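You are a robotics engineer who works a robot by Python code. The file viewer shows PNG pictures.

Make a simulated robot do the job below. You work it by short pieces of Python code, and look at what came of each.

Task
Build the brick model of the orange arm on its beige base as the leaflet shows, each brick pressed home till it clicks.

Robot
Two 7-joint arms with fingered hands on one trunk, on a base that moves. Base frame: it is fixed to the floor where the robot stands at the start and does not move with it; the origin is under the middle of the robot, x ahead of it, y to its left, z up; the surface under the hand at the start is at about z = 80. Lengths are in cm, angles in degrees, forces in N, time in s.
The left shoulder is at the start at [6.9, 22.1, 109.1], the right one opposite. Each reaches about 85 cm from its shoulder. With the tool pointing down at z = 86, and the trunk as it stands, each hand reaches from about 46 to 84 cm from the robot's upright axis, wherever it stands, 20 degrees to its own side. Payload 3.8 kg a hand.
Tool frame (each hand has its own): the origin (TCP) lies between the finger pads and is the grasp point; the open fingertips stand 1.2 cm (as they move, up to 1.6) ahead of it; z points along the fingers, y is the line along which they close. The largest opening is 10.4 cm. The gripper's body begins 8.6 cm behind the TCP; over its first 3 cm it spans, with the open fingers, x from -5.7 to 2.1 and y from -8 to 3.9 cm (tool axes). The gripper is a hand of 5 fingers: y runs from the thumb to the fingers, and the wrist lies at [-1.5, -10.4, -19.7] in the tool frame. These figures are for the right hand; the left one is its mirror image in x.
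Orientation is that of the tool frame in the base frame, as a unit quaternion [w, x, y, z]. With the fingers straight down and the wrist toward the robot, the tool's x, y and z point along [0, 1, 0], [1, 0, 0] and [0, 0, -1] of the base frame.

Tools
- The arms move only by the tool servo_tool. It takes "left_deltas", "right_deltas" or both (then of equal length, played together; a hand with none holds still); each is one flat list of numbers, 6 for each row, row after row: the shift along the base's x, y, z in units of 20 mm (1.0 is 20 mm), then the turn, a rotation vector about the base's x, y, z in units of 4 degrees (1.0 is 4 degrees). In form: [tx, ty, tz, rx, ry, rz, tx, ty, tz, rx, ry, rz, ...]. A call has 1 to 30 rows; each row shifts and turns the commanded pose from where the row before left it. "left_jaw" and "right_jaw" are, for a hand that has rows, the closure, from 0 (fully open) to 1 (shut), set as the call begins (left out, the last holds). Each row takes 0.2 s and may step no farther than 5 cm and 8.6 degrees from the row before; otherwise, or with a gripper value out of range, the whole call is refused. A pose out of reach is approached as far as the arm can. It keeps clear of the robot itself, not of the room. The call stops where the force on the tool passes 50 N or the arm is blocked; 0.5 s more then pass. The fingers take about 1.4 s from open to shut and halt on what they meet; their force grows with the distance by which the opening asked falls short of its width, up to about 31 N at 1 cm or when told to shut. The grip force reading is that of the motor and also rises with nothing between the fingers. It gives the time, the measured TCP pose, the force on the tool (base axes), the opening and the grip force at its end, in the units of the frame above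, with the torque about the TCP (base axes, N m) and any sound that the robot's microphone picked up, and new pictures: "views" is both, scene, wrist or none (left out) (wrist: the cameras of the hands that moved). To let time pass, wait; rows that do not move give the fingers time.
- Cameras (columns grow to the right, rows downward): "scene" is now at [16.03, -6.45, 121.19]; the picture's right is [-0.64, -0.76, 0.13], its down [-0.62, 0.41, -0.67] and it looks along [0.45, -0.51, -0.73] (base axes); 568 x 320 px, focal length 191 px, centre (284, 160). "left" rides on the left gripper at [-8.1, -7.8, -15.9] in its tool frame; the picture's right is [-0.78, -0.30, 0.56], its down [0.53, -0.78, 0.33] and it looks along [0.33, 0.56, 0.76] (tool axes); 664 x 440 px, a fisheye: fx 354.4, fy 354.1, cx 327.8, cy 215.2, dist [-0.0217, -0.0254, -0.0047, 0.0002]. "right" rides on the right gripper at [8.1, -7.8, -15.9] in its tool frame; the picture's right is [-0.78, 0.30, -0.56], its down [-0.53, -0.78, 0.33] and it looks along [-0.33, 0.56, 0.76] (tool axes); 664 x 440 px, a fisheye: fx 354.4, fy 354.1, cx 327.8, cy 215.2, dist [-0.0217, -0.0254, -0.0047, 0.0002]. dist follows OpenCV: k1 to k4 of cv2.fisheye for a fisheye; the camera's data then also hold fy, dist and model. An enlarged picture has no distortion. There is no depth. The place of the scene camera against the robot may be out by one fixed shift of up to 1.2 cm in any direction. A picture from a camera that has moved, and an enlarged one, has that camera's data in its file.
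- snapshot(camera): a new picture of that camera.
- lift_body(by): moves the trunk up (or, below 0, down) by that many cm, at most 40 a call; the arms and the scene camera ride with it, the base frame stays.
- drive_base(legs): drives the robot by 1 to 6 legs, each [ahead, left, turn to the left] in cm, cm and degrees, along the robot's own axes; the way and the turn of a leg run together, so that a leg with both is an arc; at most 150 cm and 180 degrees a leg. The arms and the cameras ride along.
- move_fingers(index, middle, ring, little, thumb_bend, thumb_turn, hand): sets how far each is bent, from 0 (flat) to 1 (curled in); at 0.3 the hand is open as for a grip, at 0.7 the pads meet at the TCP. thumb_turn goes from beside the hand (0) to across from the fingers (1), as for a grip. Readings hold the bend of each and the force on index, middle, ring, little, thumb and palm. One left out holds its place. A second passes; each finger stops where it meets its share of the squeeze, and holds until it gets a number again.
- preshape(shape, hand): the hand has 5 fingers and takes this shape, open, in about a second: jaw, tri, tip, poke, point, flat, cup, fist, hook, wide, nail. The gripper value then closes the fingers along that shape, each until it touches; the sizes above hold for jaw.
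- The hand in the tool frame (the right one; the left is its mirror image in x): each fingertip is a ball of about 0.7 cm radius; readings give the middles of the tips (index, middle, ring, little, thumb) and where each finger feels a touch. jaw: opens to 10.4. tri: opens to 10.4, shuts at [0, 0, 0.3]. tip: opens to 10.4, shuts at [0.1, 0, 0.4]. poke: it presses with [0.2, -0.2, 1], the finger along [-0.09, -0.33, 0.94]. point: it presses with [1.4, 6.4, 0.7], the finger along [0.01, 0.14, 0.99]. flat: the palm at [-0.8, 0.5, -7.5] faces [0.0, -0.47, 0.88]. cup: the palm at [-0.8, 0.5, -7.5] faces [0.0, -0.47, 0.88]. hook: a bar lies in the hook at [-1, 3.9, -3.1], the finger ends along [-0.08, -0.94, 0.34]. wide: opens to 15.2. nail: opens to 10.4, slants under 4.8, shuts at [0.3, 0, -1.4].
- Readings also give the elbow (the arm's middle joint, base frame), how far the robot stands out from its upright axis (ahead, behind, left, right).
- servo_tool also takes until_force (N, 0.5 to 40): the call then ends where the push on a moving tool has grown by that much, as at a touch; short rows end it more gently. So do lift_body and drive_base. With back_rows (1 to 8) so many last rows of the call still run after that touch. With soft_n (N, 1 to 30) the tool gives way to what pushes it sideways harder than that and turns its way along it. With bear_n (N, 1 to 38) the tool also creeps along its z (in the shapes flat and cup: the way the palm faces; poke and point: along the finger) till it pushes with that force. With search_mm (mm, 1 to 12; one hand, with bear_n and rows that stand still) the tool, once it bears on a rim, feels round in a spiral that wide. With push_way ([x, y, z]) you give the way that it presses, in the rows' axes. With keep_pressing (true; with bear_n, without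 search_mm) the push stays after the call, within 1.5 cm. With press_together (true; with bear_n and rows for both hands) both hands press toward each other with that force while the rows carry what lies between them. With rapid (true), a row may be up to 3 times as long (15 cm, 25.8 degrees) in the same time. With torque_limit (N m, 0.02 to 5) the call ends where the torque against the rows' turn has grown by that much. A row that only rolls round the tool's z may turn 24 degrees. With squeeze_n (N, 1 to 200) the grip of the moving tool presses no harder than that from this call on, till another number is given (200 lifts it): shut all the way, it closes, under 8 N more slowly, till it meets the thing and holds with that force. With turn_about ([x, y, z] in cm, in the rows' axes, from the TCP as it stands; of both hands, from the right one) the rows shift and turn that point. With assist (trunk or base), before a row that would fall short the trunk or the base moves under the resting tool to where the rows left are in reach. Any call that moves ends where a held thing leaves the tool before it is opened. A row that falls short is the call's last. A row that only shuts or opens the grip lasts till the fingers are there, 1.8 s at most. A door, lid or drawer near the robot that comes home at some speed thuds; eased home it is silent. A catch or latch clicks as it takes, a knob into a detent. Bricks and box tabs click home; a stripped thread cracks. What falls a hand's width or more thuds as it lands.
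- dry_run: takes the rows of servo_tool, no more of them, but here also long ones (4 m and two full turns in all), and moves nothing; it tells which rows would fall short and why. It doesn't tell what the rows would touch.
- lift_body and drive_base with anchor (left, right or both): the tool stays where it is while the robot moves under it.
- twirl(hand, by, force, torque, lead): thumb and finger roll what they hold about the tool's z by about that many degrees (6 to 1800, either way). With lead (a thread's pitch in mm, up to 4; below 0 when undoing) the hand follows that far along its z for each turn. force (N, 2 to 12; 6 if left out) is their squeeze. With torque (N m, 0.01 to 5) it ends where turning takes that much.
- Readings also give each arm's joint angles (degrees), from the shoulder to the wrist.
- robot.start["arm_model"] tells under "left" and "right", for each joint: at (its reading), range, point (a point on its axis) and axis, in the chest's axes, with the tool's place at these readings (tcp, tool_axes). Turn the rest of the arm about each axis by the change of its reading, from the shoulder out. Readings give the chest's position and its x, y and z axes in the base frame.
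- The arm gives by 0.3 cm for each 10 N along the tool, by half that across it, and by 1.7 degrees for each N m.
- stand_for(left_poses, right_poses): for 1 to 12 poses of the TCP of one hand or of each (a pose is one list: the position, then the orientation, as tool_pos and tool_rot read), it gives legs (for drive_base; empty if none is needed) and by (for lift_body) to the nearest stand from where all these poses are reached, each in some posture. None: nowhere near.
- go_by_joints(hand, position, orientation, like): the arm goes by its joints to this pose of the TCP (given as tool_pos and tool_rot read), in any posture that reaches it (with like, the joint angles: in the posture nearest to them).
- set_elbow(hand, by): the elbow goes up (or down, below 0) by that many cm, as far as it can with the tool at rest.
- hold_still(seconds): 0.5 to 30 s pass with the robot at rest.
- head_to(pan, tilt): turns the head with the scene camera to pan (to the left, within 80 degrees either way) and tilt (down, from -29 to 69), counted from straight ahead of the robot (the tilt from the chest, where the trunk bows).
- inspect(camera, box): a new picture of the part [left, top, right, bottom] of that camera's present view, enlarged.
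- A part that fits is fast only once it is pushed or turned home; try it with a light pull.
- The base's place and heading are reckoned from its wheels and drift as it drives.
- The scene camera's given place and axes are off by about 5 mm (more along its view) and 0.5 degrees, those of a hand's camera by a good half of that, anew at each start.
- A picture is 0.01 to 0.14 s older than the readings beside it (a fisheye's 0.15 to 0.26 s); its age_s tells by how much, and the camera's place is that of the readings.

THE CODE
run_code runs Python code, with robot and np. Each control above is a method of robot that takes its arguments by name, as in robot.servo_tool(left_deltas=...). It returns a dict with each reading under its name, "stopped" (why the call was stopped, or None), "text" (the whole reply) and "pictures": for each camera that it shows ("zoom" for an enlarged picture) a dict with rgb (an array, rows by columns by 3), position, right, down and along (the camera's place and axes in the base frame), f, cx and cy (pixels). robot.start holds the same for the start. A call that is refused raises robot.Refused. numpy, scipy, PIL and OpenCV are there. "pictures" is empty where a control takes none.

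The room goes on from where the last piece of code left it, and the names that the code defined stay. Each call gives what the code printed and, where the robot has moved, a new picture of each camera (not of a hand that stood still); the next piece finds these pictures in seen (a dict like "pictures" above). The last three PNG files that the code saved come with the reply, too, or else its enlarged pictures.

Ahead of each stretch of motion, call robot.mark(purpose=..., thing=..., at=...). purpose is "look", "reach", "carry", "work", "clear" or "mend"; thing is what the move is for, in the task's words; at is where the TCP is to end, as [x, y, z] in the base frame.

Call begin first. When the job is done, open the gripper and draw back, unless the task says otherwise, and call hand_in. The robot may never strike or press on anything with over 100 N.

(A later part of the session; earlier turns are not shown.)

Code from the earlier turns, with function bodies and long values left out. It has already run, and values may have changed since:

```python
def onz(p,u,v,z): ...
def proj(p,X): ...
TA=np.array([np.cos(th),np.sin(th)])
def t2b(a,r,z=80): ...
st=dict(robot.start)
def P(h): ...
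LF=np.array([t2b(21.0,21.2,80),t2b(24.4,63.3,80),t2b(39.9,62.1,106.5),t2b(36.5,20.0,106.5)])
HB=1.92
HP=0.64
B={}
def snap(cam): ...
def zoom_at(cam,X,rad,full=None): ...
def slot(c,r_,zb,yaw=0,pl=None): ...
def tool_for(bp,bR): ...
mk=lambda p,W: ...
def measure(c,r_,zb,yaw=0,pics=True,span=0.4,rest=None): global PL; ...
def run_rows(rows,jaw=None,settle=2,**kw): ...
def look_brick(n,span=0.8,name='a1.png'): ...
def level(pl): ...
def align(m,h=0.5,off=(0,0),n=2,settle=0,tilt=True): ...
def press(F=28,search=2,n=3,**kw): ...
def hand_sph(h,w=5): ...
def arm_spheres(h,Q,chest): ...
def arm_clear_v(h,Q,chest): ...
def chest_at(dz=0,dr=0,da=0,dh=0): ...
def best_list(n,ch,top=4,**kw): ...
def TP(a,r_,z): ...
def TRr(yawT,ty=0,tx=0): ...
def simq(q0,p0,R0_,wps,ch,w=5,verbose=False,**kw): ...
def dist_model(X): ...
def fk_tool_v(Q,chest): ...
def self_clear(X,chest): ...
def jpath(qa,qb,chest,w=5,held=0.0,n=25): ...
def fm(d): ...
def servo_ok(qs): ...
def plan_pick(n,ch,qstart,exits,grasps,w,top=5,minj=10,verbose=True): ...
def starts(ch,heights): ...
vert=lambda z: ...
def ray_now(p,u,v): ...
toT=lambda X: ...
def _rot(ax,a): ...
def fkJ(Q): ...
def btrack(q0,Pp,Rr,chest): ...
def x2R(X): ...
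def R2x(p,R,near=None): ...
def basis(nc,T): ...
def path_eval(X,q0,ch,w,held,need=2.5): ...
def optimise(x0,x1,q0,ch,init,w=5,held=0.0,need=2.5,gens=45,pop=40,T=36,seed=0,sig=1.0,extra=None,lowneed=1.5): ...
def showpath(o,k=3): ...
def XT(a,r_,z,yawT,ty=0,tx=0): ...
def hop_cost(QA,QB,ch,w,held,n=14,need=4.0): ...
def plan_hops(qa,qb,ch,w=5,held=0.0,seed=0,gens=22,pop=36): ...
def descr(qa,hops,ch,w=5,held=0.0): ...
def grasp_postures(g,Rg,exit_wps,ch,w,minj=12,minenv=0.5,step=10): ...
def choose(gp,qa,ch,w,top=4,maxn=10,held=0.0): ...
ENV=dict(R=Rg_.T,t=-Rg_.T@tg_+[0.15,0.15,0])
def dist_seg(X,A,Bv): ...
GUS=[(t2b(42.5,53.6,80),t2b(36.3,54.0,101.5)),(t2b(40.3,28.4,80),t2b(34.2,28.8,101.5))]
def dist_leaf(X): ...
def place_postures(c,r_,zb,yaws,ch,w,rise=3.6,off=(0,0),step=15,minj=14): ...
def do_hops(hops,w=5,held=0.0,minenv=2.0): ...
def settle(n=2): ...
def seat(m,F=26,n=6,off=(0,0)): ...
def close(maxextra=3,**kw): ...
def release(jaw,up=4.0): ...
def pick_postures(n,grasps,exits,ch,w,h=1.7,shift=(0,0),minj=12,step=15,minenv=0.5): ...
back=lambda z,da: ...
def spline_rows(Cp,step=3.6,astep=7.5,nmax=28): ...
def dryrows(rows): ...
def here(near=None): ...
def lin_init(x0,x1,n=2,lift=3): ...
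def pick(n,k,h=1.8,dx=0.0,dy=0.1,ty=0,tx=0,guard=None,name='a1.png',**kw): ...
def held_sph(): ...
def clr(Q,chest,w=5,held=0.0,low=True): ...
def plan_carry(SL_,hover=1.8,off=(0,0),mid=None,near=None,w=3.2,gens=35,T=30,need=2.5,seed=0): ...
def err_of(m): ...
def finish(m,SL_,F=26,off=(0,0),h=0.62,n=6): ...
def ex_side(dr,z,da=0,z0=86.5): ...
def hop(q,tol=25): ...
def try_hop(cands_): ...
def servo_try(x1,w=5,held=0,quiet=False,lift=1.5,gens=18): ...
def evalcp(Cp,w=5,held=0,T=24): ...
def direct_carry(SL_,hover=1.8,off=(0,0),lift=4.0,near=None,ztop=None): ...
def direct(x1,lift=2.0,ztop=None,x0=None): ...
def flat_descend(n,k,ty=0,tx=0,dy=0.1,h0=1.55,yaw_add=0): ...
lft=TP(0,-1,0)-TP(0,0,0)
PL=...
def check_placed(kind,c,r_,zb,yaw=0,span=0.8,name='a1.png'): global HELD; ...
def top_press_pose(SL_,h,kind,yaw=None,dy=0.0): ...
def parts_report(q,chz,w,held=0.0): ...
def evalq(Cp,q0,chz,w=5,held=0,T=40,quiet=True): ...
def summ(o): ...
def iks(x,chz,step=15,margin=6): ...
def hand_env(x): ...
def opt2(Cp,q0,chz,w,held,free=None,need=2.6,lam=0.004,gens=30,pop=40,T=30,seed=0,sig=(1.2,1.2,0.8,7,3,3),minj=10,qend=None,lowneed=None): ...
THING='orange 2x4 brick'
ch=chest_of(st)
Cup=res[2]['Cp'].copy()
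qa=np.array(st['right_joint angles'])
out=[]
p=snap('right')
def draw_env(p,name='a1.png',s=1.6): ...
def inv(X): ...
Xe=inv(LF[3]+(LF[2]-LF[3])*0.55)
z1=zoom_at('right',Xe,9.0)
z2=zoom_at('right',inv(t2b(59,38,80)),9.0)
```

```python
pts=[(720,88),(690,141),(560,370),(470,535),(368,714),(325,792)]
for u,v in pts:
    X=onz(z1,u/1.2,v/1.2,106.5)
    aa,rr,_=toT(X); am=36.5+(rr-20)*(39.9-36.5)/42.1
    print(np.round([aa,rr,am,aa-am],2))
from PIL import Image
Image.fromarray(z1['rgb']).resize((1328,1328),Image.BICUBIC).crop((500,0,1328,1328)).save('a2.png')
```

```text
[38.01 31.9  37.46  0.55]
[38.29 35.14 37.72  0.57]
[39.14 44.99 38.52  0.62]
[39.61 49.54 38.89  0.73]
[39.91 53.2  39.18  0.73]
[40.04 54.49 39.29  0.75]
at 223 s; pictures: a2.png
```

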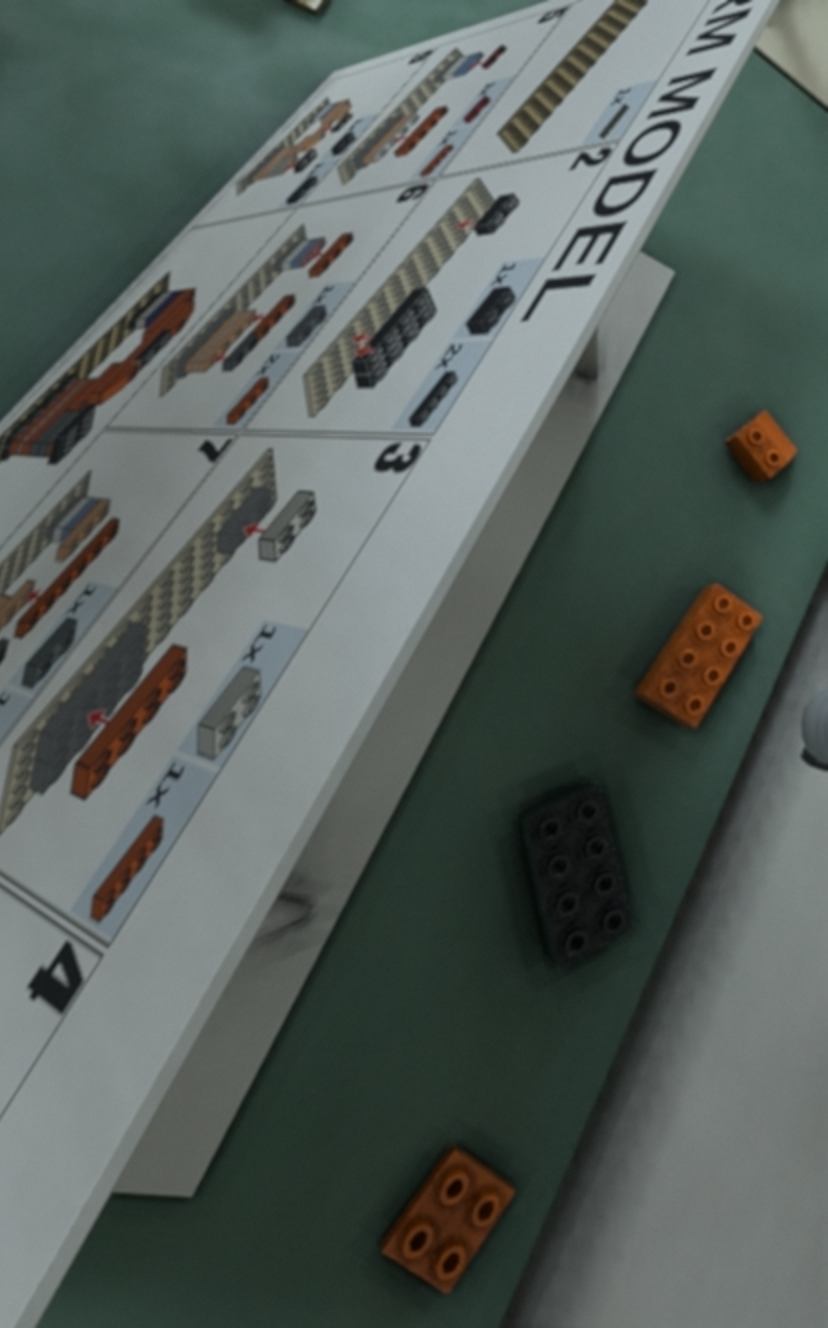

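```python
LF=np.array(LF); LF[2]+=np.r_[np.array(TA)[:2],0]*0.3; LF[3]+=np.r_[np.array(TA)[:2],0]*0.3
a0,r0,_z=toT(B['o24b']['pos']); y0=B['o24b']['yaw']+20
a0-=0.2
Cdn=np.vstack([here(),Cup[::-1][1:-2],XT(52.0,38.3,86,86,-5.5,-1),XT(a0,r0,84.3,y0,-6,0)])
free=np.ones((7,6)); free[0]=0; free[-1]=0; free[1:3]*=0.3
oo=opt2(Cdn,st['right_joint angles'],ch,8.1,0,free=free,need=1.9,gens=40,pop=60,lam=0.004,minj=7)
print(summ(oo)); showpath(oo,2)
```

```text
env 1.5 self 23.8 mj 7 |q6| 40 err 0.06 step 3 [   6.  132.  -78.   93. -152.  -49. -122.] -> [  -2.   82.  -67.   50. -153.  -40. -128.]
    [ 46.5  39.1 110. ] [90. -2.  1.] [   6.  132.  -78.   93. -152.  -49. -122.] env 7.1 low 26.3
    [ 47.1  39.4 107. ] [90.  0.  1.] [   4.  125.  -78.   87. -152.  -51. -121.] env 5.6 low 23.3
    [ 47.9  39.4 104.1] [89.  1.  1.] [   4.  120.  -78.   83. -152.  -50. -122.] env 4.9 low 20.4
    [ 48.9  39.2 101.4] [87. -0.  1.] [   4.  116.  -77.   80. -151.  -47. -122.] env 4.5 low 17.7
    [49.9 38.9 98.9] [87. -2.  1.] [   4.  111.  -77.   77. -151.  -45. -124.] env 3.8 low 15.2
    [50.9 38.5 96.7] [88. -3.  0.] [   3.  106.  -75.   71. -151.  -45. -125.] env 3.0 low 13.0
    [51.7 38.2 94.7] [90. -3. -1.] [   1.  101.  -72.   66. -153.  -47. -126.] env 2.4 low 11.1
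    [52.2 37.9 93. ] [91. -4. -1.] [  -2.   97.  -69.   60. -154.  -48. -127.] env 1.8 low 9.3
    [52.5 37.5 91.4] [92. -5. -2.] [  -4.   92.  -65.   55. -156.  -50. -128.] env 1.5 low 7.7
    [52.5 37.2 90.1] [92. -5. -3.] [  -4.   89.  -64.   53. -157.  -50. -129.] env 1.6 low 6.3
    [52.3 37.1 88.9] [92. -6. -4.] [  -4.   87.  -64.   51. -156.  -49. -131.] env 1.9 low 5.0
    [52.1 37.1 87.9] [90. -6. -4.] [  -4.   86.  -64.   52. -154.  -48. -132.] env 2.0 low 4.0
    [52.  37.4 86.9] [89. -7. -4.] [  -5.   86.  -64.   52. -151.  -45. -134.] env 2.0 low 3.1
    [52.  37.9 86. ] [87. -7. -3.] [  -5.   85.  -65.   53. -150.  -43. -134.] env 2.1 low 2.2
    [52.2 38.5 84.9] [84. -7. -1.] [  -4.   84.  -66.   52. -151.  -40. -131.] env 1.9 low 1.3
    [52.5 38.8 84.3] [82. -6.  0.] [  -2.   82.  -67.   50. -153.  -40. -128.] env 1.6 low 0.6
at 223 s; pictures: none, as the robot has not moved
```

```python
Cdn=oo['Cp'].copy(); Cdn[-1,4]=-8
oo=evalq(Cdn,st['right_joint angles'],ch,8.1,0,quiet=False)
rows=np.array(spline_rows(Cdn,step=2.6)).reshape(-1,6); dryrows(rows)
zc=P('right')[2]+np.cumsum(rows[:,2])*2; k=int(np.argmax(zc<95.5)); print(len(rows),k,zc.round(1))
r=run_rows(rows[:k],settle=0)
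r=run_rows(rows[k:],settle=2,until_force=3.5)
_=look_brick('o24b')
print(toT(B['o24b']['pos']))
```

```text
env 1.5 self 23.8 mj 7 |q6| 37 err 0.04 step 2 [   6.  132.  -78.   93. -152.  -49. -122.] -> [  -5.   84.  -65.   53. -150.  -37. -132.]
13 rows: every row is in reach
13 7 [109.3 107.4 105.  102.7 100.4  98.1  95.9  93.6  91.2  88.8  86.4  84.8  84.3]
pos [66.33, -51.33, 95.84] ypr [68.33 -0.18 -2.77] F [1.3, 0.4, 0.0] T [0.02, 0.03, 0.03] w 8.15 ff [0.1, 0.0, 0.1, 0.0, 0.0, 0.1] q [-10.0, 105.6, -66.7, 69.7, -145.2, -46.9, -128.7] t 224.6
   stopped: None {}
pos [67.5, -51.97, 84.29] ypr [62.27 -0.09 -8.01] F [-0.1, -0.5, 0.6] T [0.01, -0.01, 0.02] w 8.15 ff [0.0, 0.0, 0.0, 0.0, 0.1, 0.0] q [-9.9, 83.7, -58.1, 53.2, -152.1, -36.5, -130.8] t 230.1
   stopped: None {'right_mean force': [0.19, 0.2, 0.2]}
o24b [ 67.57 -51.8   80.04] moved [-0.04  0.11  0.25] yaw 62.11 was 62.18 {'n': 520, 'N': 527, 'mad': 0.0047, 'sh': 0.029, 's': 0.65}
[52.59 38.69 80.04]
at 230 s; pictures: scene, right, a1.png
```

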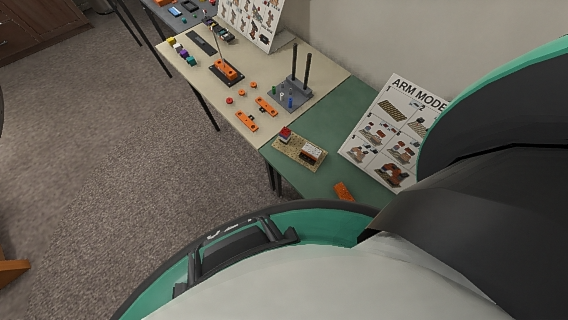

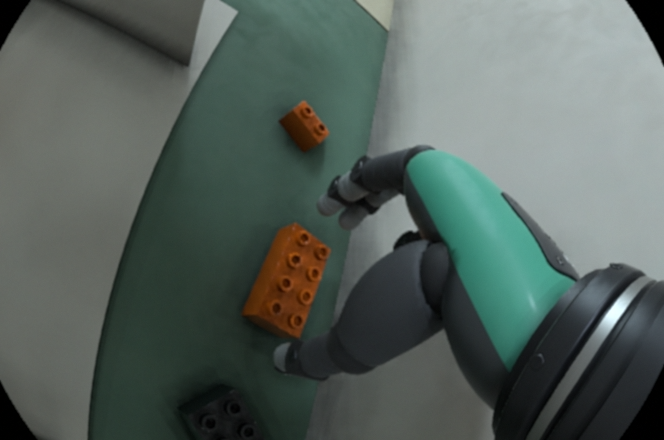

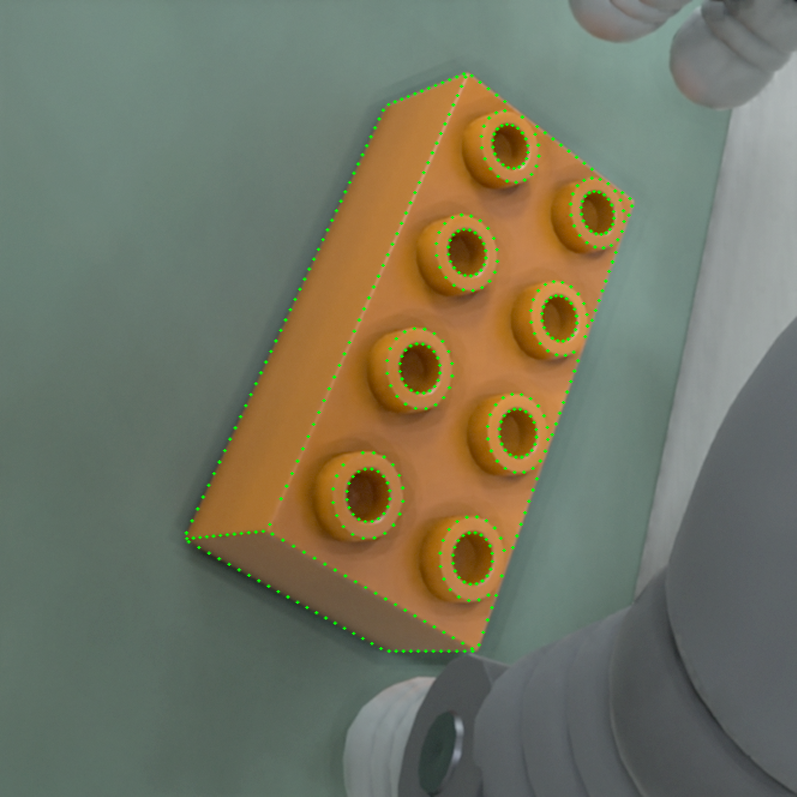

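```python
_=pick('o24b',0,h=1.72,ty=-8)
```

```text
sim rows 2 err 0.00 jm 4 maxstep 5 arm clr 1.9 hand clr 1.6 self True qend [  -5.   76.  -59.   44. -160.  -38. -127.]
pos [67.65, -51.64, 81.84] ypr [62.3  -0.09 -8.01] F [-0.3, 1.1, 0.1] T [0.01, 0.01, -0.05] w 8.15 ff [0.1, 0.1, 0.0, 0.1, 0.0, 0.0] q [-5.3, 77.3, -58.7, 46.0, -159.1, -37.2, -128.0] t 230.9
   stopped: None {}
pos [67.62, -51.64, 81.86] ypr [62.29  0.03 -8.03] F [-0.4, 0.5, 0.0] T [0.01, 0.0, 0.03] w 5.64 ff [11.8, 12.1, 0.1, 0.1, 24.0, 0.0] q [-5.4, 77.4, -58.6, 46.2, -158.9, -37.1, -128.1] t 232.5
   stopped: None {'right_mean force': [-0.06, 0.11, 0.13], 'right_touch': [[0.77, 3.0, 0.33], [-0.91, 3.03, 0.43], None, None, [0.01, -3.41, 0.25]]}
in hand [ 0.21 -0.24  1.89] world [ 67.56 -51.88  79.96] [62.22 -0.09 -1.01] {'n': 420, 'N': 451, 'mad': 0.0038, 'sh': 0.022} tips [[0.8, 3.39, 0.41], [-0.91, 3.46, 0.42], [-2.46, -0.67, -5.8], [-3.63, -0.78, -6.3], [0.0, -3.73, 0.32]]
at 232 s; pictures: scene, right, a1.png
```

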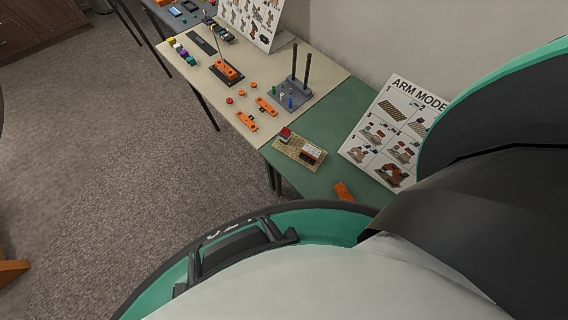

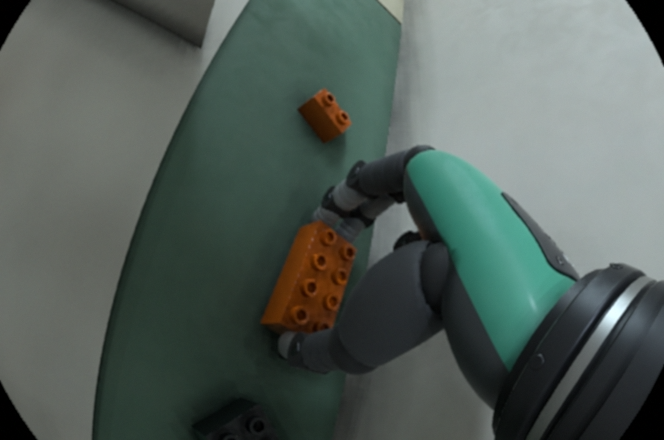

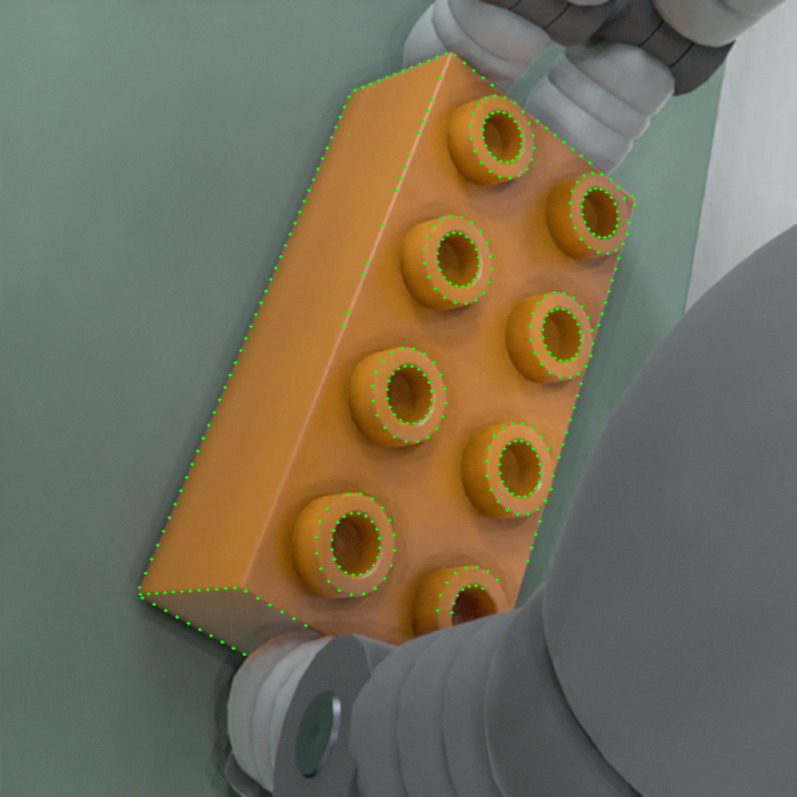

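```python
SLOT=(8.5,2.5,2*HB+HP,180)
x0=here()
Cu=np.vstack([x0,Cdn[::-1][:-1],XT(46,38,111.5,90,-2,1)])
Cu[1,:2]=x0[:2]
ou=evalq(Cu,st['right_joint angles'],ch,6.4,2.0,quiet=False,T=30); showpath(ou,3)
bp,bR=slot(*SLOT,pl=level(PL)); tp,tR=tool_for(bp+np.array([0,0,4.0]),bR); xh=R2x(tp,tR,80); print(xh)
Qh=iks(xh,ch,step=8); e=clr(Qh,ch,6.4,2.0)
qa=ou['Q'][-1]
for i,q in enumerate(Qh):
    if q[4]<-100 and q[6]<0:
        print(np.round(q),[round(float(v[i]),1) for v in e], fm(jpath(qa,q,ch,w=6.4,held=2.0)))
```

```text
env 1.5 self 22.7 mj 5 |q6| 38 err 0.16 step 5 [  -5.   77.  -59.   45. -159.  -38. -128.] -> [  -2.  136.  -76.   95. -143.  -52. -125.]
    [52.6 38.5 81.9] [82. -8.  0.] [  -5.   77.  -59.   45. -159.  -38. -128.] env 1.6 low -2.5
    [52.4 38.4 84.5] [84. -8. -1.] [ -10.   83.  -58.   52. -152.  -38. -132.] env 1.9 low 0.1
    [52.  37.9 85.8] [86. -8. -2.] [ -11.   85.  -58.   53. -151.  -42. -134.] env 2.1 low 1.3
    [52.  37.3 86.9] [89. -7. -4.] [  -9.   85.  -59.   52. -153.  -46. -133.] env 2.1 low 2.4
    [52.2 37.  88.4] [91. -6. -4.] [  -6.   86.  -61.   51. -155.  -49. -131.] env 2.0 low 3.7
    [52.5 37.3 90.4] [92. -5. -3.] [  -5.   90.  -63.   53. -157.  -50. -129.] env 1.5 low 5.8
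    [52.2 37.9 93.2] [91. -4. -1.] [  -7.   97.  -65.   61. -153.  -48. -128.] env 1.8 low 8.7
    [50.9 38.5 96.7] [88. -3.  0.] [  -7.  107.  -70.   71. -145.  -46. -128.] env 3.0 low 12.3
    [ 49.   39.1 101.1] [87. -0.  1.] [  -6.  116.  -73.   80. -143.  -49. -127.] env 4.3 low 16.5
    [ 47.1  39.1 106.6] [90.  1.  1.] [  -5.  126.  -75.   87. -143.  -53. -126.] env 5.4 low 22.1
    [ 46.   38.  111.5] [90. -2.  1.] [  -2.  136.  -76.   95. -143.  -52. -125.] env 6.4 low 27.0
[ 39.15 -15.91  91.    81.71  -7.02   0.12]
[ -31.   68.  -13.  129. -158.   37. -156.] [9.5, 3.5, 11.9] env -2.4 envmid -2.4 low 0.6 self 11.9 dev 8.7 sink 3.1 dq 88.7 L 50.7 tilt 7.0
at 232 s; pictures: none, as the robot has not moved
```

```python
for yw in (180,0):
    bp,bR=slot(8.5,2.5,2*HB+HP,yw,pl=level(PL))
    for hv in (3.5,0):
        tp,tR=tool_for(bp+np.array([0,0,hv]),bR); xh=R2x(tp,tR,80)
        Qh=iks(xh,ch,step=4 if yw==180 else 12,margin=2); e=clr(Qh,ch,6.4,2.0)
        print(yw,hv)
        for i,q in enumerate(Qh):
            if q[6]<-60 and e[0][i]>2 and e[2][i]>4:
                print('  ',np.round(q),[round(float(v[i]),1) for v in e])
```

```text
180 3.5
   [ -27.   72.  -19.  128. -161.   35. -150.] [9.3, 3.0, 11.9]
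   [ -30.   68.  -15.  128. -159.   36. -156.] [9.3, 3.0, 11.9]
   [ -32.   64.  -11.  128. -157.   38. -161.] [9.3, 3.0, 11.9]
   [ -34.   61.   -9.  128. -155.   39. -166.] [9.3, 3.0, 11.9]
180 0
   [ -26.   63.  -21.  122. -161.   34. -158.] [7.6, -0.3, 11.9]
   [ -28.   60.  -17.  122. -159.   35. -164.] [7.6, -0.3, 11.9]
   [ -30.   56.  -14.  122. -157.   36. -169.] [7.6, -0.3, 11.9]
0 3.5
   [  97.   34. -144.   96.  113.  -72. -167.] [9.2, 3.0, 21.7]
   [  89.   41. -131.   96.  104.  -80. -165.] [9.2, 3.0, 21.7]
   [  78.   46. -116.   96.   96.  -89. -163.] [9.2, 3.0, 21.7]
   [  65.   49.  -99.   96.   87.  -97. -163.] [9.2, 3.0, 21.7]
   [  50.   49.  -81.   96.   78. -106. -164.] [9.2, 3.0, 21.7]
0 0
   [  90.   32. -142.   91.  112.  -71. -168.] [7.5, -0.3, 21.7]
   [  82.   39. -130.   91.  102.  -79. -166.] [7.5, -0.3, 21.7]
   [  72.   43. -115.   91.   93.  -87. -165.] [7.5, -0.3, 21.7]
   [  60.   46.  -98.   91.   84.  -95. -165.] [7.5, -0.3, 21.7]
   [  47.   46.  -81.   91.   75. -102. -166.] [7.5, -0.3, 21.7]
   [  35.   43.  -65.   91.   66. -110. -169.] [7.5, -0.3, 21.7]
at 232 s; pictures: none, as the robot has not moved
```

```python
SLOT=(8.5,2.5,2*HB+HP,0)
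bp,bR=slot(*SLOT,pl=level(PL)); tp,tR=tool_for(bp+np.array([0,0,6.0]),bR); xh=R2x(tp,tR,-90)
Qh=iks(xh,ch,step=10); e=clr(Qh,ch,6.4,2.0)
for i,q in enumerate(Qh):
    if q[5]>0 and q[4]<0 and q[6]>0 and e[0][i]>3 and 40<q[0]<90:
        h=plan_hops(qa,q,ch,w=6.4,held=2.0,seed=0)
        print(np.round(q),round(h[0],2)); descr(qa,h[1],ch,w=6.4,held=2.0)
```

```text
[  84.   47. -120.  100.  -81.   89.   18.] 5.03
   -> [  84.  121.  -83.  137. -130.   63.  -88.] [ 38.2  19.  120.1] [14. 20. -9.] env 5.6 envmid 5.6 low 25.0 self 22.7 dev 6.6 sink 1.5 dq 114.4 L 27.3 tilt 21.7
   -> [  84.   47. -120.  100.  -81.   89.   18.] [13.6 15.4 93. ] [-78.  -7.   0.] env 3.9 envmid 3.9 low 5.5 self 21.7 dev 6.0 sink 0.0 dq 105.3 L 39.4 tilt 33.2
[  73.   50. -105.  100.  -88.   96.   18.] 5.03
   -> [  66.  114.  -70.  131. -126.   53.  -85.] [ 37.   13.5 119.2] [20. 23. -6.] env 4.4 envmid 4.4 low 24.0 self 22.7 dev 7.2 sink 2.4 dq 105.3 L 32.0 tilt 23.7
   -> [  73.   50. -105.  100.  -88.   96.   18.] [13.6 15.4 93. ] [-78.  -7.   0.] env 4.4 envmid 4.4 low 5.5 self 21.7 dev 5.7 sink 0.0 dq 103.0 L 37.8 tilt 34.7
[ 60.  51. -90. 100. -95. 103.  18.] 4.98
   -> [  76.  121.  -76.  138. -123.   54. -101.] [ 35.   17.2 120.1] [30. 15. -9.] env 4.9 envmid 4.9 low 25.3 self 22.7 dev 6.8 sink 1.3 dq 106.0 L 29.7 tilt 17.5
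   -> [ 60.  51. -90. 100. -95. 103.  18.] [13.6 15.4 93. ] [-78.  -7.   0.] env 4.1 envmid 4.1 low 5.5 self 21.7 dev 5.9 sink 0.0 dq 119.2 L 37.2 tilt 30.0
at 232 s; pictures: none, as the robot has not moved
```

```python
def xq(q,chz,near=None):
    p,R=fk_tool_v(np.atleast_2d(np.array(q,float)),chz); return R2x(p[0],R[0],near)
tp,tR=tool_for(bp+np.array([0,0,1.6]),bR); xh=R2x(tp,tR,-90)
res=[]
for (aa,rr,zz,yT) in [(36,16,113,30),(36,15,113,15),(38,15,113,25),(34,15,114,20),(36,13,112,30),(40,14,112,30)]:
  for ty,tx in ((8,-8),(0,0),(12,0)):
    xm=XT(aa,rr,zz,yT,ty,tx)
    Qm=iks(xm,ch,step=12,margin=8)
    for q in Qm:
        if q[5]>30 and q[4]<-60 and q[6]<-30 and q[0]>20:
            j=jpath(qa,q,ch,w=6.4,held=2.0)
            if j['envmid']>3.0 and j['tilt']<24:
                Cp=direct(xh,x0=xm); Cp[1,2]=zz-4; Cp[2,2]=zz-13; Cp[3,2]=xh[2]+4
                oo=evalq(Cp,q,ch,6.4,2.0)
                res.append((min(j['envmid'],oo['env'].min(),4.5)+0.1*min(oo['mj'].min(),12)-3*oo['err']-0.03*j['tilt'],(aa,rr,zz,yT,ty,tx),q,j,oo))
res.sort(key=lambda t:-t[0])
for s_,k_,q,j,oo in res[:5]: print(round(s_,2),k_,fm(j),'\n     ',summ(oo))
```

```text
2.56 (40, 14, 112, 30, 0, 0) env 3.4 envmid 3.4 low 21.7 self 22.7 dev 7.6 sink 5.1 dq 110.2 L 30.4 tilt 7.7 
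      env 3.1 self 21.7 mj 2 |q6| 58 err 0.16 step 6 [  33.  105.  -46.  118. -122.   58. -106.] -> [  49.   47.  -81.   93. -103.  104.   15.]
1.96 (40, 14, 112, 30, 12, 0) env 3.5 envmid 3.5 low 22.7 self 22.7 dev 6.5 sink 3.7 dq 95.5 L 28.9 tilt 12.0 
      env 2.9 self 21.7 mj 3 |q6| 44 err 0.29 step 8 [  44.  109.  -60.  118. -117.   44. -105.] -> [  49.   47.  -82.   93. -103.  104.   15.]
1.62 (40, 14, 112, 30, 12, 0) env 3.7 envmid 3.7 low 23.7 self 22.7 dev 5.5 sink 2.9 dq 86.7 L 27.9 tilt 12.0 
      env 2.9 self 21.7 mj 2 |q6| 35 err 0.36 step 8 [  22.  116.  -45.  118. -116.   35.  -98.] -> [  47.   47.  -79.   93. -104.  105.   14.]
at 232 s; pictures: none, as the robot has not moved
```

```python
rng=np.random.default_rng(0)
def tryq(q):
    j=jpath(qa,q,ch,w=6.4,held=2.0,n=16)
    if j['envmid']<3.3 or j['tilt']>22 or j['sink']>3.5: return None
    xm=xq(q,ch,20)
    Cp=direct(xh,x0=xm); dzz=xm[2]-xh[2]; Cp[1,2]=xm[2]-0.15*dzz; Cp[2,2]=xm[2]-0.55*dzz; Cp[3,2]=xh[2]+4
    Cp[1,:3]+=lft*1.5; Cp[2,:3]+=lft*2.5
    oo=evalq(Cp,q,ch,6.4,2.0,T=24)
    s_=min(j['envmid'],oo['env'].min(),4.5)+0.15*min(oo['mj'].min(),10)-3*oo['err']-0.03*j['tilt']-0.03*xm[2]
    return s_,q,j,oo
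res=[]
for i in range(250):
    q=np.array([60,112,-70,126,-124,55,-100.])+rng.standard_normal(7)*np.array([14,7,10,6,7,10,9])
    if q[3]>137: continue
    t=tryq(q)
    if t: res.append(t)
res.sort(key=lambda t:-t[0]); print(len(res))
for it in range(150):
    q=res[rng.integers(min(3,len(res)))][1]+rng.standard_normal(7)*np.array([5,3,4,3,3,5,4])
    if q[3]>137: continue
    t=tryq(q)
    if t: res.append(t); res.sort(key=lambda t:-t[0])
for s_,q,j,oo in res[:3]: print(round(s_,2),fm(j),'\n     ',summ(oo))
showpath(res[0][3],2)
```

```text
45
0.14 env 4.6 envmid 4.6 low 23.7 self 22.7 dev 9.5 sink 2.9 dq 128.8 L 32.0 tilt 9.2 
      env 4.7 self 21.7 mj 2 |q6| 77 err 0.29 step 9 [  62.  107.  -61.  126. -115.   77.  -90.] -> [ 55.  48. -89.  93. -99. 100.  15.]
0.1 env 4.6 envmid 4.6 low 23.1 self 22.7 dev 9.4 sink 3.4 dq 128.2 L 31.8 tilt 8.2 
      env 4.3 self 21.7 mj 2 |q6| 76 err 0.28 step 9 [  61.  106.  -61.  124. -116.   76.  -91.] -> [ 55.  48. -89.  93. -99. 100.  15.]
0.09 env 4.6 envmid 4.6 low 23.2 self 22.7 dev 10.4 sink 3.4 dq 129.5 L 35.9 tilt 9.8 
      env 6.7 self 21.7 mj 2 |q6| 78 err 0.30 step 9 [  61.  102.  -57.  123. -114.   78.  -95.] -> [ 56.  48. -90.  93. -99. 100.  15.]
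    [ 37.7  17.2 118.1] [8. 8. 4.] [  62.  107.  -61.  126. -115.   77.  -90.] env 9.3 low 33.3
    [ 34.7  16.3 115.7] [-3.  6.  3.] [  60.   99.  -60.  128. -121.   90.  -73.] env 7.0 low 30.9
    [ 32.   15.6 113.1] [-13.   4.   3.] [  57.   90.  -60.  128. -124.  101.  -60.] env 5.3 low 28.3
    [ 29.5  15.1 110.3] [-22.   3.   3.] [  57.   81.  -64.  126. -125.  110.  -47.] env 4.7 low 25.1
    [ 27.1  14.7 107.5] [-30.   1.   2.] [  66.   75.  -78.  123. -121.  113.  -35.] env 5.5 low 21.7
    [ 24.8  14.5 104.6] [-38.  -0.   2.] [  72.   69.  -88.  119. -116.  113.  -22.] env 6.1 low 18.3
    [ 22.5  14.5 101.8] [-46.  -1.   1.] [  70.   64.  -90.  114. -111.  112.  -12.] env 6.6 low 15.0
    [20.3 14.6 99.2] [-54.  -3.   1.] [  67.   60.  -90.  110. -107.  111.   -3.] env 7.2 low 12.0
    [18.2 14.8 96.6] [-62.  -4.   1.] [  64.   56.  -90.  106. -104.  109.    4.] env 7.8 low 9.2
    [16.3 15.1 94.2] [-68.  -5.   1.] [  61.   53.  -89.  102. -101.  107.   10.] env 8.4 low 6.7
    [14.9 15.3 91.9] [-74.  -6.   0.] [  58.   51.  -89.   98. -100.  104.   13.] env 8.6 low 4.4
    [13.9 15.4 89.7] [-77.  -7.   0.] [ 56.  49. -89.  95. -99. 101.  15.] env 8.5 low 2.2
    [13.6 15.4 88.6] [-78.  -7.   0.] [ 55.  48. -89.  93. -99. 100.  15.] env 8.3 low 1.1
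at 232 s; pictures: none, as the robot has not moved
```

```python
qm=res[0][1]
robot.mark(purpose='carry',thing=THING,at=[float(v) for v in xh[:3]-np.array([0,0,1.6])])
rows=np.array(spline_rows(Cu,step=2.2)).reshape(-1,6); dryrows(rows)
r=run_rows(rows,settle=0)
print(fm(jpath(np.array(st['right_joint angles']),qm,ch,w=6.4,held=2.0)))
ok=do_hops([qm],w=6.4,held=2.0,minenv=3.0)
xm=here(20)
Cp=direct(xh,x0=xm); dzz=xm[2]-xh[2]; Cp[1,2]=xm[2]-0.15*dzz; Cp[2,2]=xm[2]-0.55*dzz; Cp[3,2]=xh[2]+4
Cp[1,:3]+=lft*1.5; Cp[2,:3]+=lft*2.5
Cp[1,3]=xm[3]+0.08*(xh[3]-xm[3]); Cp[2,3]=xm[3]+0.35*(xh[3]-xm[3])
oo=evalq(Cp,st['right_joint angles'],ch,6.4,2.0,T=24,quiet=False); showpath(oo,3)
rows=np.array(spline_rows(Cp)).reshape(-1,6); dryrows(rows)
```

```text
17 rows: every row is in reach
pos [61.48, -48.79, 111.45] ypr [69.69  1.5  -2.02] F [0.2, 0.3, -0.1] T [-0.02, 0.0, -0.03] w 4.84 ff [14.5, 16.8, 0.0, 0.1, 31.2, 0.0] q [-2.8, 136.9, -75.1, 96.0, -142.6, -51.4, -125.2] t 236.2
   stopped: None {'right_touch': [[0.92, 2.95, 0.4], [-0.83, 2.92, 0.37], None, None, [0.01, -3.4, 0.26]]}
env 4.7 envmid 4.7 low 23.9 self 22.3 dev 9.4 sink 3.1 dq 128.4 L 31.4 tilt 9.2
Traceback (most recent call last):
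  File "code166", line 6, in <module>
    ok=do_hops([qm],w=6.4,held=2.0,minenv=3.0)
  File "code75", line 6, in do_hops
    if not hop(q): return False
           ~~~^^^
  File "code88", line 4, in hop
    r=upd(robot.go_by_joints(hand='right',position=[float(x) for x in p[0]],orientation=R2q(R[0]),like=[float(x) for x in q])); brief(r)
          ~~~~~~~~~~~~~~~~~~^^^^^^^^^^^^^^^^^^^^^^^^^^^^^^^^^^^^^^^^^^^^^^^^^^^^^^^^^^^^^^^^^^^^^^^^^^^^^^^^^^^^^^^^^^^^^^^^^
Refused: it found no way there; nothing moved
at 236 s; pictures: scene, right
```

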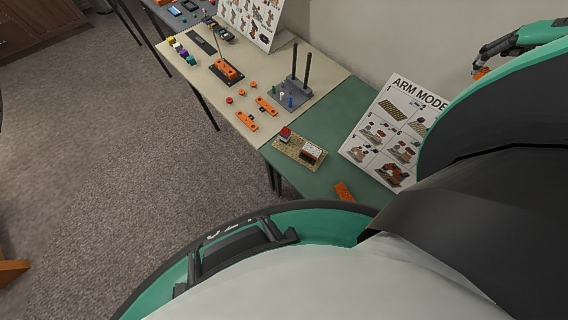

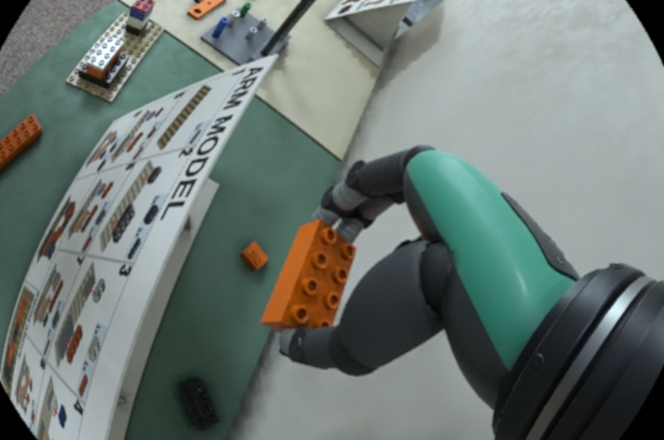

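```python
from scipy.spatial.transform import Rotation as _Rt, Slerp
def slerp_dev(qa,qb,chz,n=25):
    t=np.linspace(0,1,n); Q=qa[None]+(qb-qa)[None]*t[:,None]
    p,R=fk_tool_v(Q,chz); Rr=_Rt.from_matrix(R); S=Slerp([0,1],_Rt.concatenate([Rr[0],Rr[-1]]))(t)
    return np.degrees((S.inv()*Rr).magnitude()).max(), p[:,2].min()-min(p[0,2],p[-1,2])
qa=np.array(st['right_joint angles'])
print(slerp_dev(qa,qm,ch))
for f in (0.5,0.6,0.7):
    q=qa+(qm-qa)*f; print(f,np.round(q),slerp_dev(qa,q,ch),np.round(toT(xq(q,ch)[:3]),1),xq(q,ch,20)[3:])
q=np.array([57,126,-75,131,-131,21,-120.]); print(slerp_dev(qa,q,ch),fm(jpath(qa,q,ch,w=6.4,held=2.0)))
```

```text
(np.float64(12.565309977763679), np.float64(-3.051722445328707))
0.5 [  30.  122.  -68.  111. -129.   13. -108.] (np.float64(4.144494898237628), np.float64(-0.4887655653284355)) [ 48.5  24.1 109.3] [20.44  2.85 -7.98]
0.6 [  36.  119.  -66.  114. -126.   26. -104.] (np.float64(5.679752056006788), np.float64(-1.3793944529793123)) [ 47.2  21.8 110.2] [12.37  5.67 -6.39]
0.7 [  43.  116.  -65.  117. -123.   39. -101.] (np.float64(7.3377703659938325), np.float64(-2.7299664496577662)) [ 45.3  19.8 111.5] [ 5.04  7.8  -3.91]
(np.float64(6.044677440352774), np.float64(-1.2601191952431634)) env 4.1 envmid 4.1 low 25.7 self 22.3 dev 4.0 sink 1.3 dq 72.4 L 24.1 tilt 18.3
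at 236 s; pictures: none, as the robot has not moved
```

```python
def onward(q):
    xm=xq(q,ch,20); aa,rr,zz=toT(xm[:3]); y1=xm[3]+20; y2=xh[3]+20; aH,rH,zH=toT(xh[:3])
    Cp=np.array([xm,XT(aa-4,min(rr-4,14),zz,y1-18,xm[4]*0.7,xm[5]*0.5),XT(31,11,107,y1-45,0,0),XT(21,12.5,98,y2+35,-3,0),XT(aH+0.5,rH,zH+4,y2+2,xh[4],xh[5]),xh])
    return evalq(Cp,q,ch,6.4,2.0,T=30)
cands_=[]
for f in (0.65,0.7,0.8):
    q=qa+(qm-qa)*f; oo=onward(q); cands_.append((q,oo)); print(f,fm(jpath(qa,q,ch,w=6.4,held=2.0)),'\n    ',summ(oo))
showpath(cands_[1][1],2)
```

```text
0.65 env 4.7 envmid 4.7 low 23.9 self 22.3 dev 4.0 sink 2.0 dq 83.5 L 19.3 tilt 8.6 
     env 3.4 self 21.7 mj 2 |q6| 32 err 0.57 step 11 [  39.  118.  -66.  115. -125.   32. -102.] -> [  52.   48.  -85.   93. -101.  102.   15.]
0.7 env 4.7 envmid 4.7 low 23.9 self 22.3 dev 4.7 sink 2.7 dq 89.9 L 20.8 tilt 8.7 
     env 3.5 self 21.7 mj 2 |q6| 39 err 0.51 step 10 [  43.  116.  -65.  117. -123.   39. -101.] -> [  52.   48.  -86.   93. -101.  102.   15.]
0.8 env 4.7 envmid 4.7 low 23.9 self 22.3 dev 6.2 sink 3.1 dq 102.7 L 24.1 tilt 9.0 
     env 4.6 self 21.7 mj 2 |q6| 51 err 0.41 step 9 [  49.  113.  -64.  120. -120.   51.  -97.] -> [  52.   48.  -86.   93. -101.  102.   15.]
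    [ 45.3  19.8 111.5] [25.  8. -4.] [  43.  116.  -65.  117. -123.   39. -101.] env 5.5 low 26.7
    [ 42.7  16.7 111.2] [14.  6. -3.] [  43.  107.  -59.  119. -129.   59.  -87.] env 3.8 low 26.5
    [ 39.9  14.6 110.5] [ 5.  5. -2.] [  43.   97.  -55.  120. -132.   77.  -78.] env 3.9 low 25.8
    [ 37.   13.2 109.4] [-4.  3. -1.] [  43.   87.  -53.  119. -134.   91.  -71.] env 5.2 low 24.7
    [ 34.2  12.4 107.9] [-11.   2.  -1.] [  44.   78.  -54.  118. -136.  102.  -63.] env 4.8 low 23.4
    [ 31.5  12.  106.4] [-18.   1.  -0.] [  48.   72.  -59.  116. -135.  109.  -55.] env 4.8 low 21.8
    [ 29.   11.8 104.7] [-24.  -0.  -0.] [  57.   69.  -71.  114. -131.  112.  -45.] env 5.2 low 20.2
    [ 26.7  11.9 102.9] [-30.  -1.  -0.] [  64.   65.  -81.  112. -125.  112.  -34.] env 5.7 low 17.6
    [ 24.5  12.2 101.1] [-36.  -2.  -0.] [  67.   62.  -86.  110. -120.  113.  -25.] env 6.3 low 15.1
    [22.3 12.6 99.3] [-43.  -3.   0.] [  66.   58.  -88.  108. -115.  112.  -17.] env 6.9 low 12.7
    [20.2 13.2 97.6] [-50.  -4.   0.] [  64.   56.  -88.  105. -111.  112.   -8.] env 7.3 low 10.4
    [18.2 13.8 95.8] [-58.  -5.   0.] [  61.   53.  -87.  103. -107.  111.   -0.] env 7.8 low 8.3
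    [16.3 14.5 94. ] [-66.  -6.   0.] [  58.   52.  -86.  100. -104.  109.    7.] env 8.4 low 6.5
    [14.8 15.  92. ] [-73.  -7.   0.] [  55.   50.  -85.   98. -101.  106.   12.] env 8.7 low 4.5
    [13.9 15.4 89.8] [-77.  -7.   0.] [  53.   49.  -85.   95. -101.  103.   15.] env 8.6 low 2.3
    [13.6 15.4 88.6] [-78.  -7.   0.] [  52.   48.  -86.   93. -101.  102.   15.] env 8.3 low 1.1
at 236 s; pictures: none, as the robot has not moved
```

```python
done=False
for q,oo in (cands_[2],cands_[1],cands_[0]):
    try:
        done=do_hops([q],w=6.4,held=2.0,minenv=3.0); break
    except robot.Refused as e: print('refused',e)
if done:
    oo=onward(np.array(st['right_joint angles'])); Cp=oo['Cp'].copy(); Cp[0]=here(20); print(summ(oo))
    rows=np.array(spline_rows(Cp)).reshape(-1,6); dryrows(rows)
```

```text
refused it found no way there; nothing moved
pos [67.28, -31.73, 111.35] ypr [ 4.54 -3.8   7.73] F [-0.1, 0.1, -0.5] T [-0.01, -0.02, 0.03] w 4.85 ff [14.6, 16.5, 0.0, 0.0, 31.0, 0.1] q [40.0, 116.6, -62.9, 116.3, -122.4, 37.6, -100.5] t 239.4
   stopped: None {'right_touch': [[0.91, 2.99, 0.41], [-0.83, 2.97, 0.46], None, None, [-0.03, -3.36, 0.3]]}
   off from planned posture 2.7
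env 3.7 self 21.7 mj 2 |q6| 38 err 0.52 step 10 [  40.  117.  -63.  116. -122.   38. -100.] -> [  52.   48.  -85.   93. -101.  102.   15.]
17 rows: every row is in reach
at 239 s; pictures: scene, right
```

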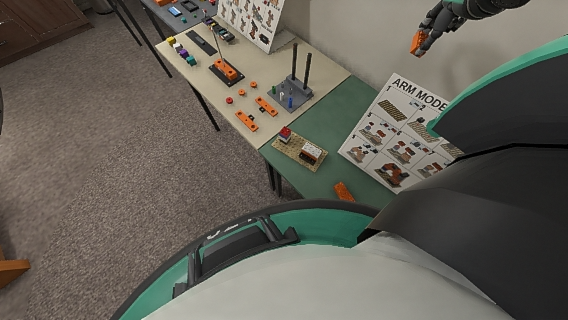

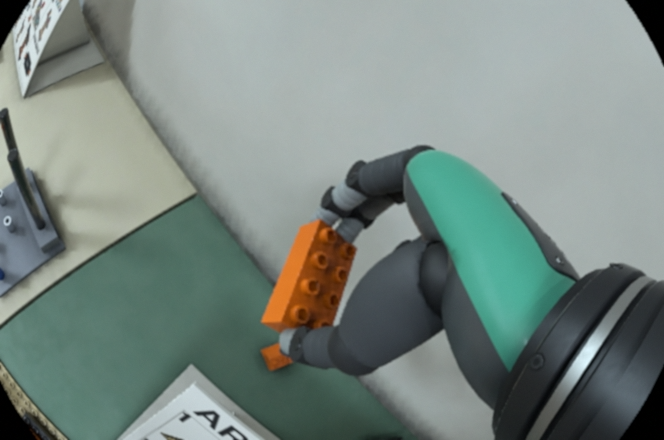

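```python
_=run_rows(rows)
m=measure(*SLOT,span=0.6)
```

```text
pos [38.91, -16.27, 88.66] ypr [-98.39   0.18  -6.91] F [0.5, 0.4, -0.2] T [0.01, 0.02, 0.04] w 4.83 ff [14.5, 16.7, 0.0, 0.0, 31.2, 0.1] q [58.8, 48.1, -94.1, 94.1, -96.7, 98.0, 16.2] t 243.2
   stopped: None {'right_mean force': [0.17, 0.06, -0.09], 'right_touch': [[0.9, 2.99, 0.39], [-0.86, 2.92, 0.36], None, None, [-0.01, -3.43, 0.27]]}
held {'n': 399, 'N': 423, 'mad': 0.0045, 'sh': 0.031} in hand [ 0.08 -0.24  1.77] shift [-0.13  0.   -0.12] [0.18 0.24 0.74] | plate [ 39.83 -11.3   79.96] [-98.14   0.03  -0.15] {'n': 1566, 'N': 1651, 'mad': 0.0065, 'sh': 0.025} 0.36
ERROR plate axes [ 0.   -0.36  1.82] ypr [-0.14  0.28  1.  ]
at 243 s; pictures: scene, right, a1.png
```

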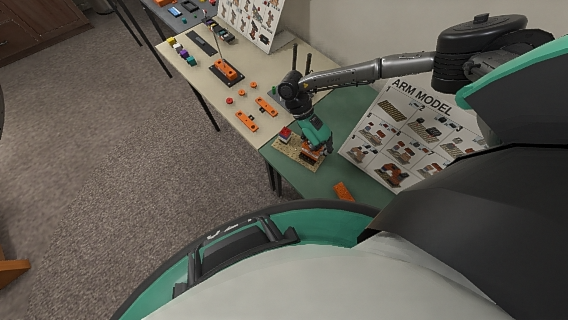

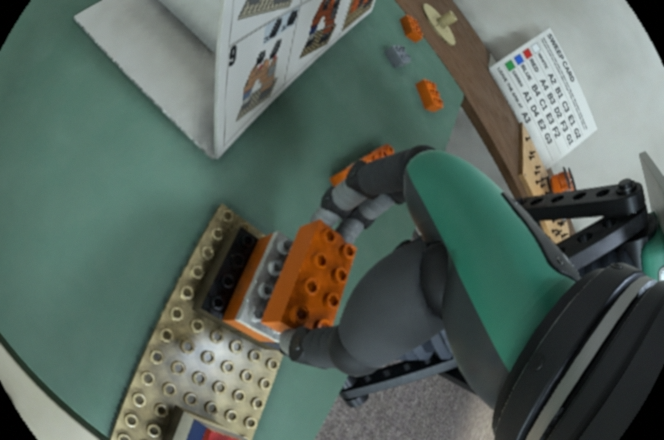

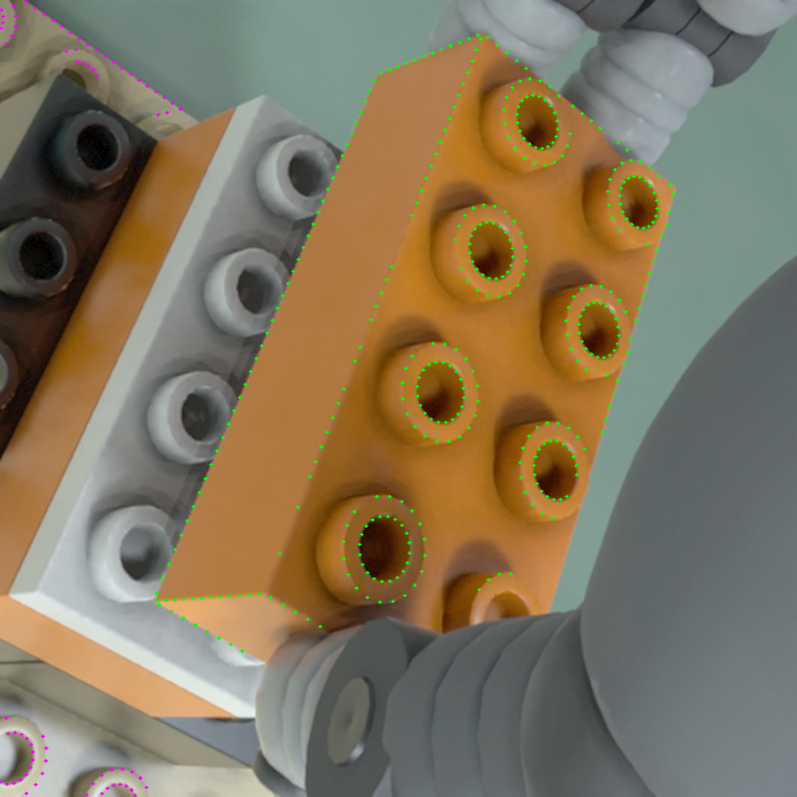

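```python
st.pop('heard',None)
m,clicked=finish(m,SLOT,F=31,n=7)
print(clicked)
```

```text
pos [39.42, -16.46, 87.47] ypr [-98.38  -0.21  -7.57] F [0.6, 0.5, 0.1] T [0.0, 0.0, 0.0] w 4.83 ff [14.5, 16.8, 0.0, 0.0, 31.3, 0.1] q [57.9, 47.0, -94.4, 91.0, -96.9, 97.1, 14.0] t 244.3
   stopped: None {'right_mean force': [0.06, -0.19, -0.09], 'right_touch': [[0.91, 3.08, 0.37], [-0.8, 2.89, 0.41], None, None, [0.0, -3.43, 0.27]]}
held {'n': 377, 'N': 406, 'mad': 0.0039, 'sh': 0.031} in hand [ 0.04 -0.48  1.87] shift [-0.04 -0.24  0.11] [ 0.05  0.07 -0.01] | plate [ 39.91 -11.21  79.93] [-98.21  -0.02  -0.11] {'n': 1548, 'N': 1630, 'mad': 0.0064, 'sh': 0.024} 0.34
ERROR plate axes [-0.    0.04  0.56] ypr [ 0.01 -0.    0.29]
pos [39.34, -16.52, 87.21] ypr [-98.38  -0.15  -8.27] F [-0.4, -0.1, 1.2] T [-0.04, 0.01, -0.01] w 4.83 ff [14.5, 16.7, 0.0, 0.1, 31.6, 0.0] q [57.7, 47.1, -94.3, 90.6, -96.6, 96.8, 13.1] t 244.9
   stopped: None {'right_touch': [[0.93, 3.01, 0.36], [-0.8, 2.88, 0.39], None, None, [-0.05, -3.34, 0.29]]}
pos [39.37, -16.45, 86.61] ypr [-98.5   -0.14  -8.04] F [1.3, -3.2, 30.0] T [0.02, 0.03, -0.11] w 4.83 ff [15.5, 18.9, 0.1, 0.0, 31.7, 0.0] q [57.1, 46.3, -94.3, 88.9, -97.0, 96.2, 12.5] t 246.5
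   stopped: None {'right_mean force': [0.59, -1.69, 20.31], 'right_touch': [[0.86, 3.01, 0.45], [-0.84, 2.99, 0.36], None, None, [-0.14, -3.35, 0.37]], 'heard': 'click'}
held {'n': 370, 'N': 401, 'mad': 0.0045, 'sh': 0.032} in hand [ 0.01 -0.37  1.5 ] shift [-0.03  0.11 -0.37] [0.08 0.08 0.12] | plate [ 39.92 -11.3   80.02] [-98.33  -0.03  -0.2 ] {'n': 1564, 'N': 1639, 'mad': 0.0063, 'sh': 0.025} 0.31
ERROR plate axes [ 0.01 -0.02 -0.02] ypr [0.08 0.17 0.03]
True
at 247 s; pictures: scene, right, a1.png
```

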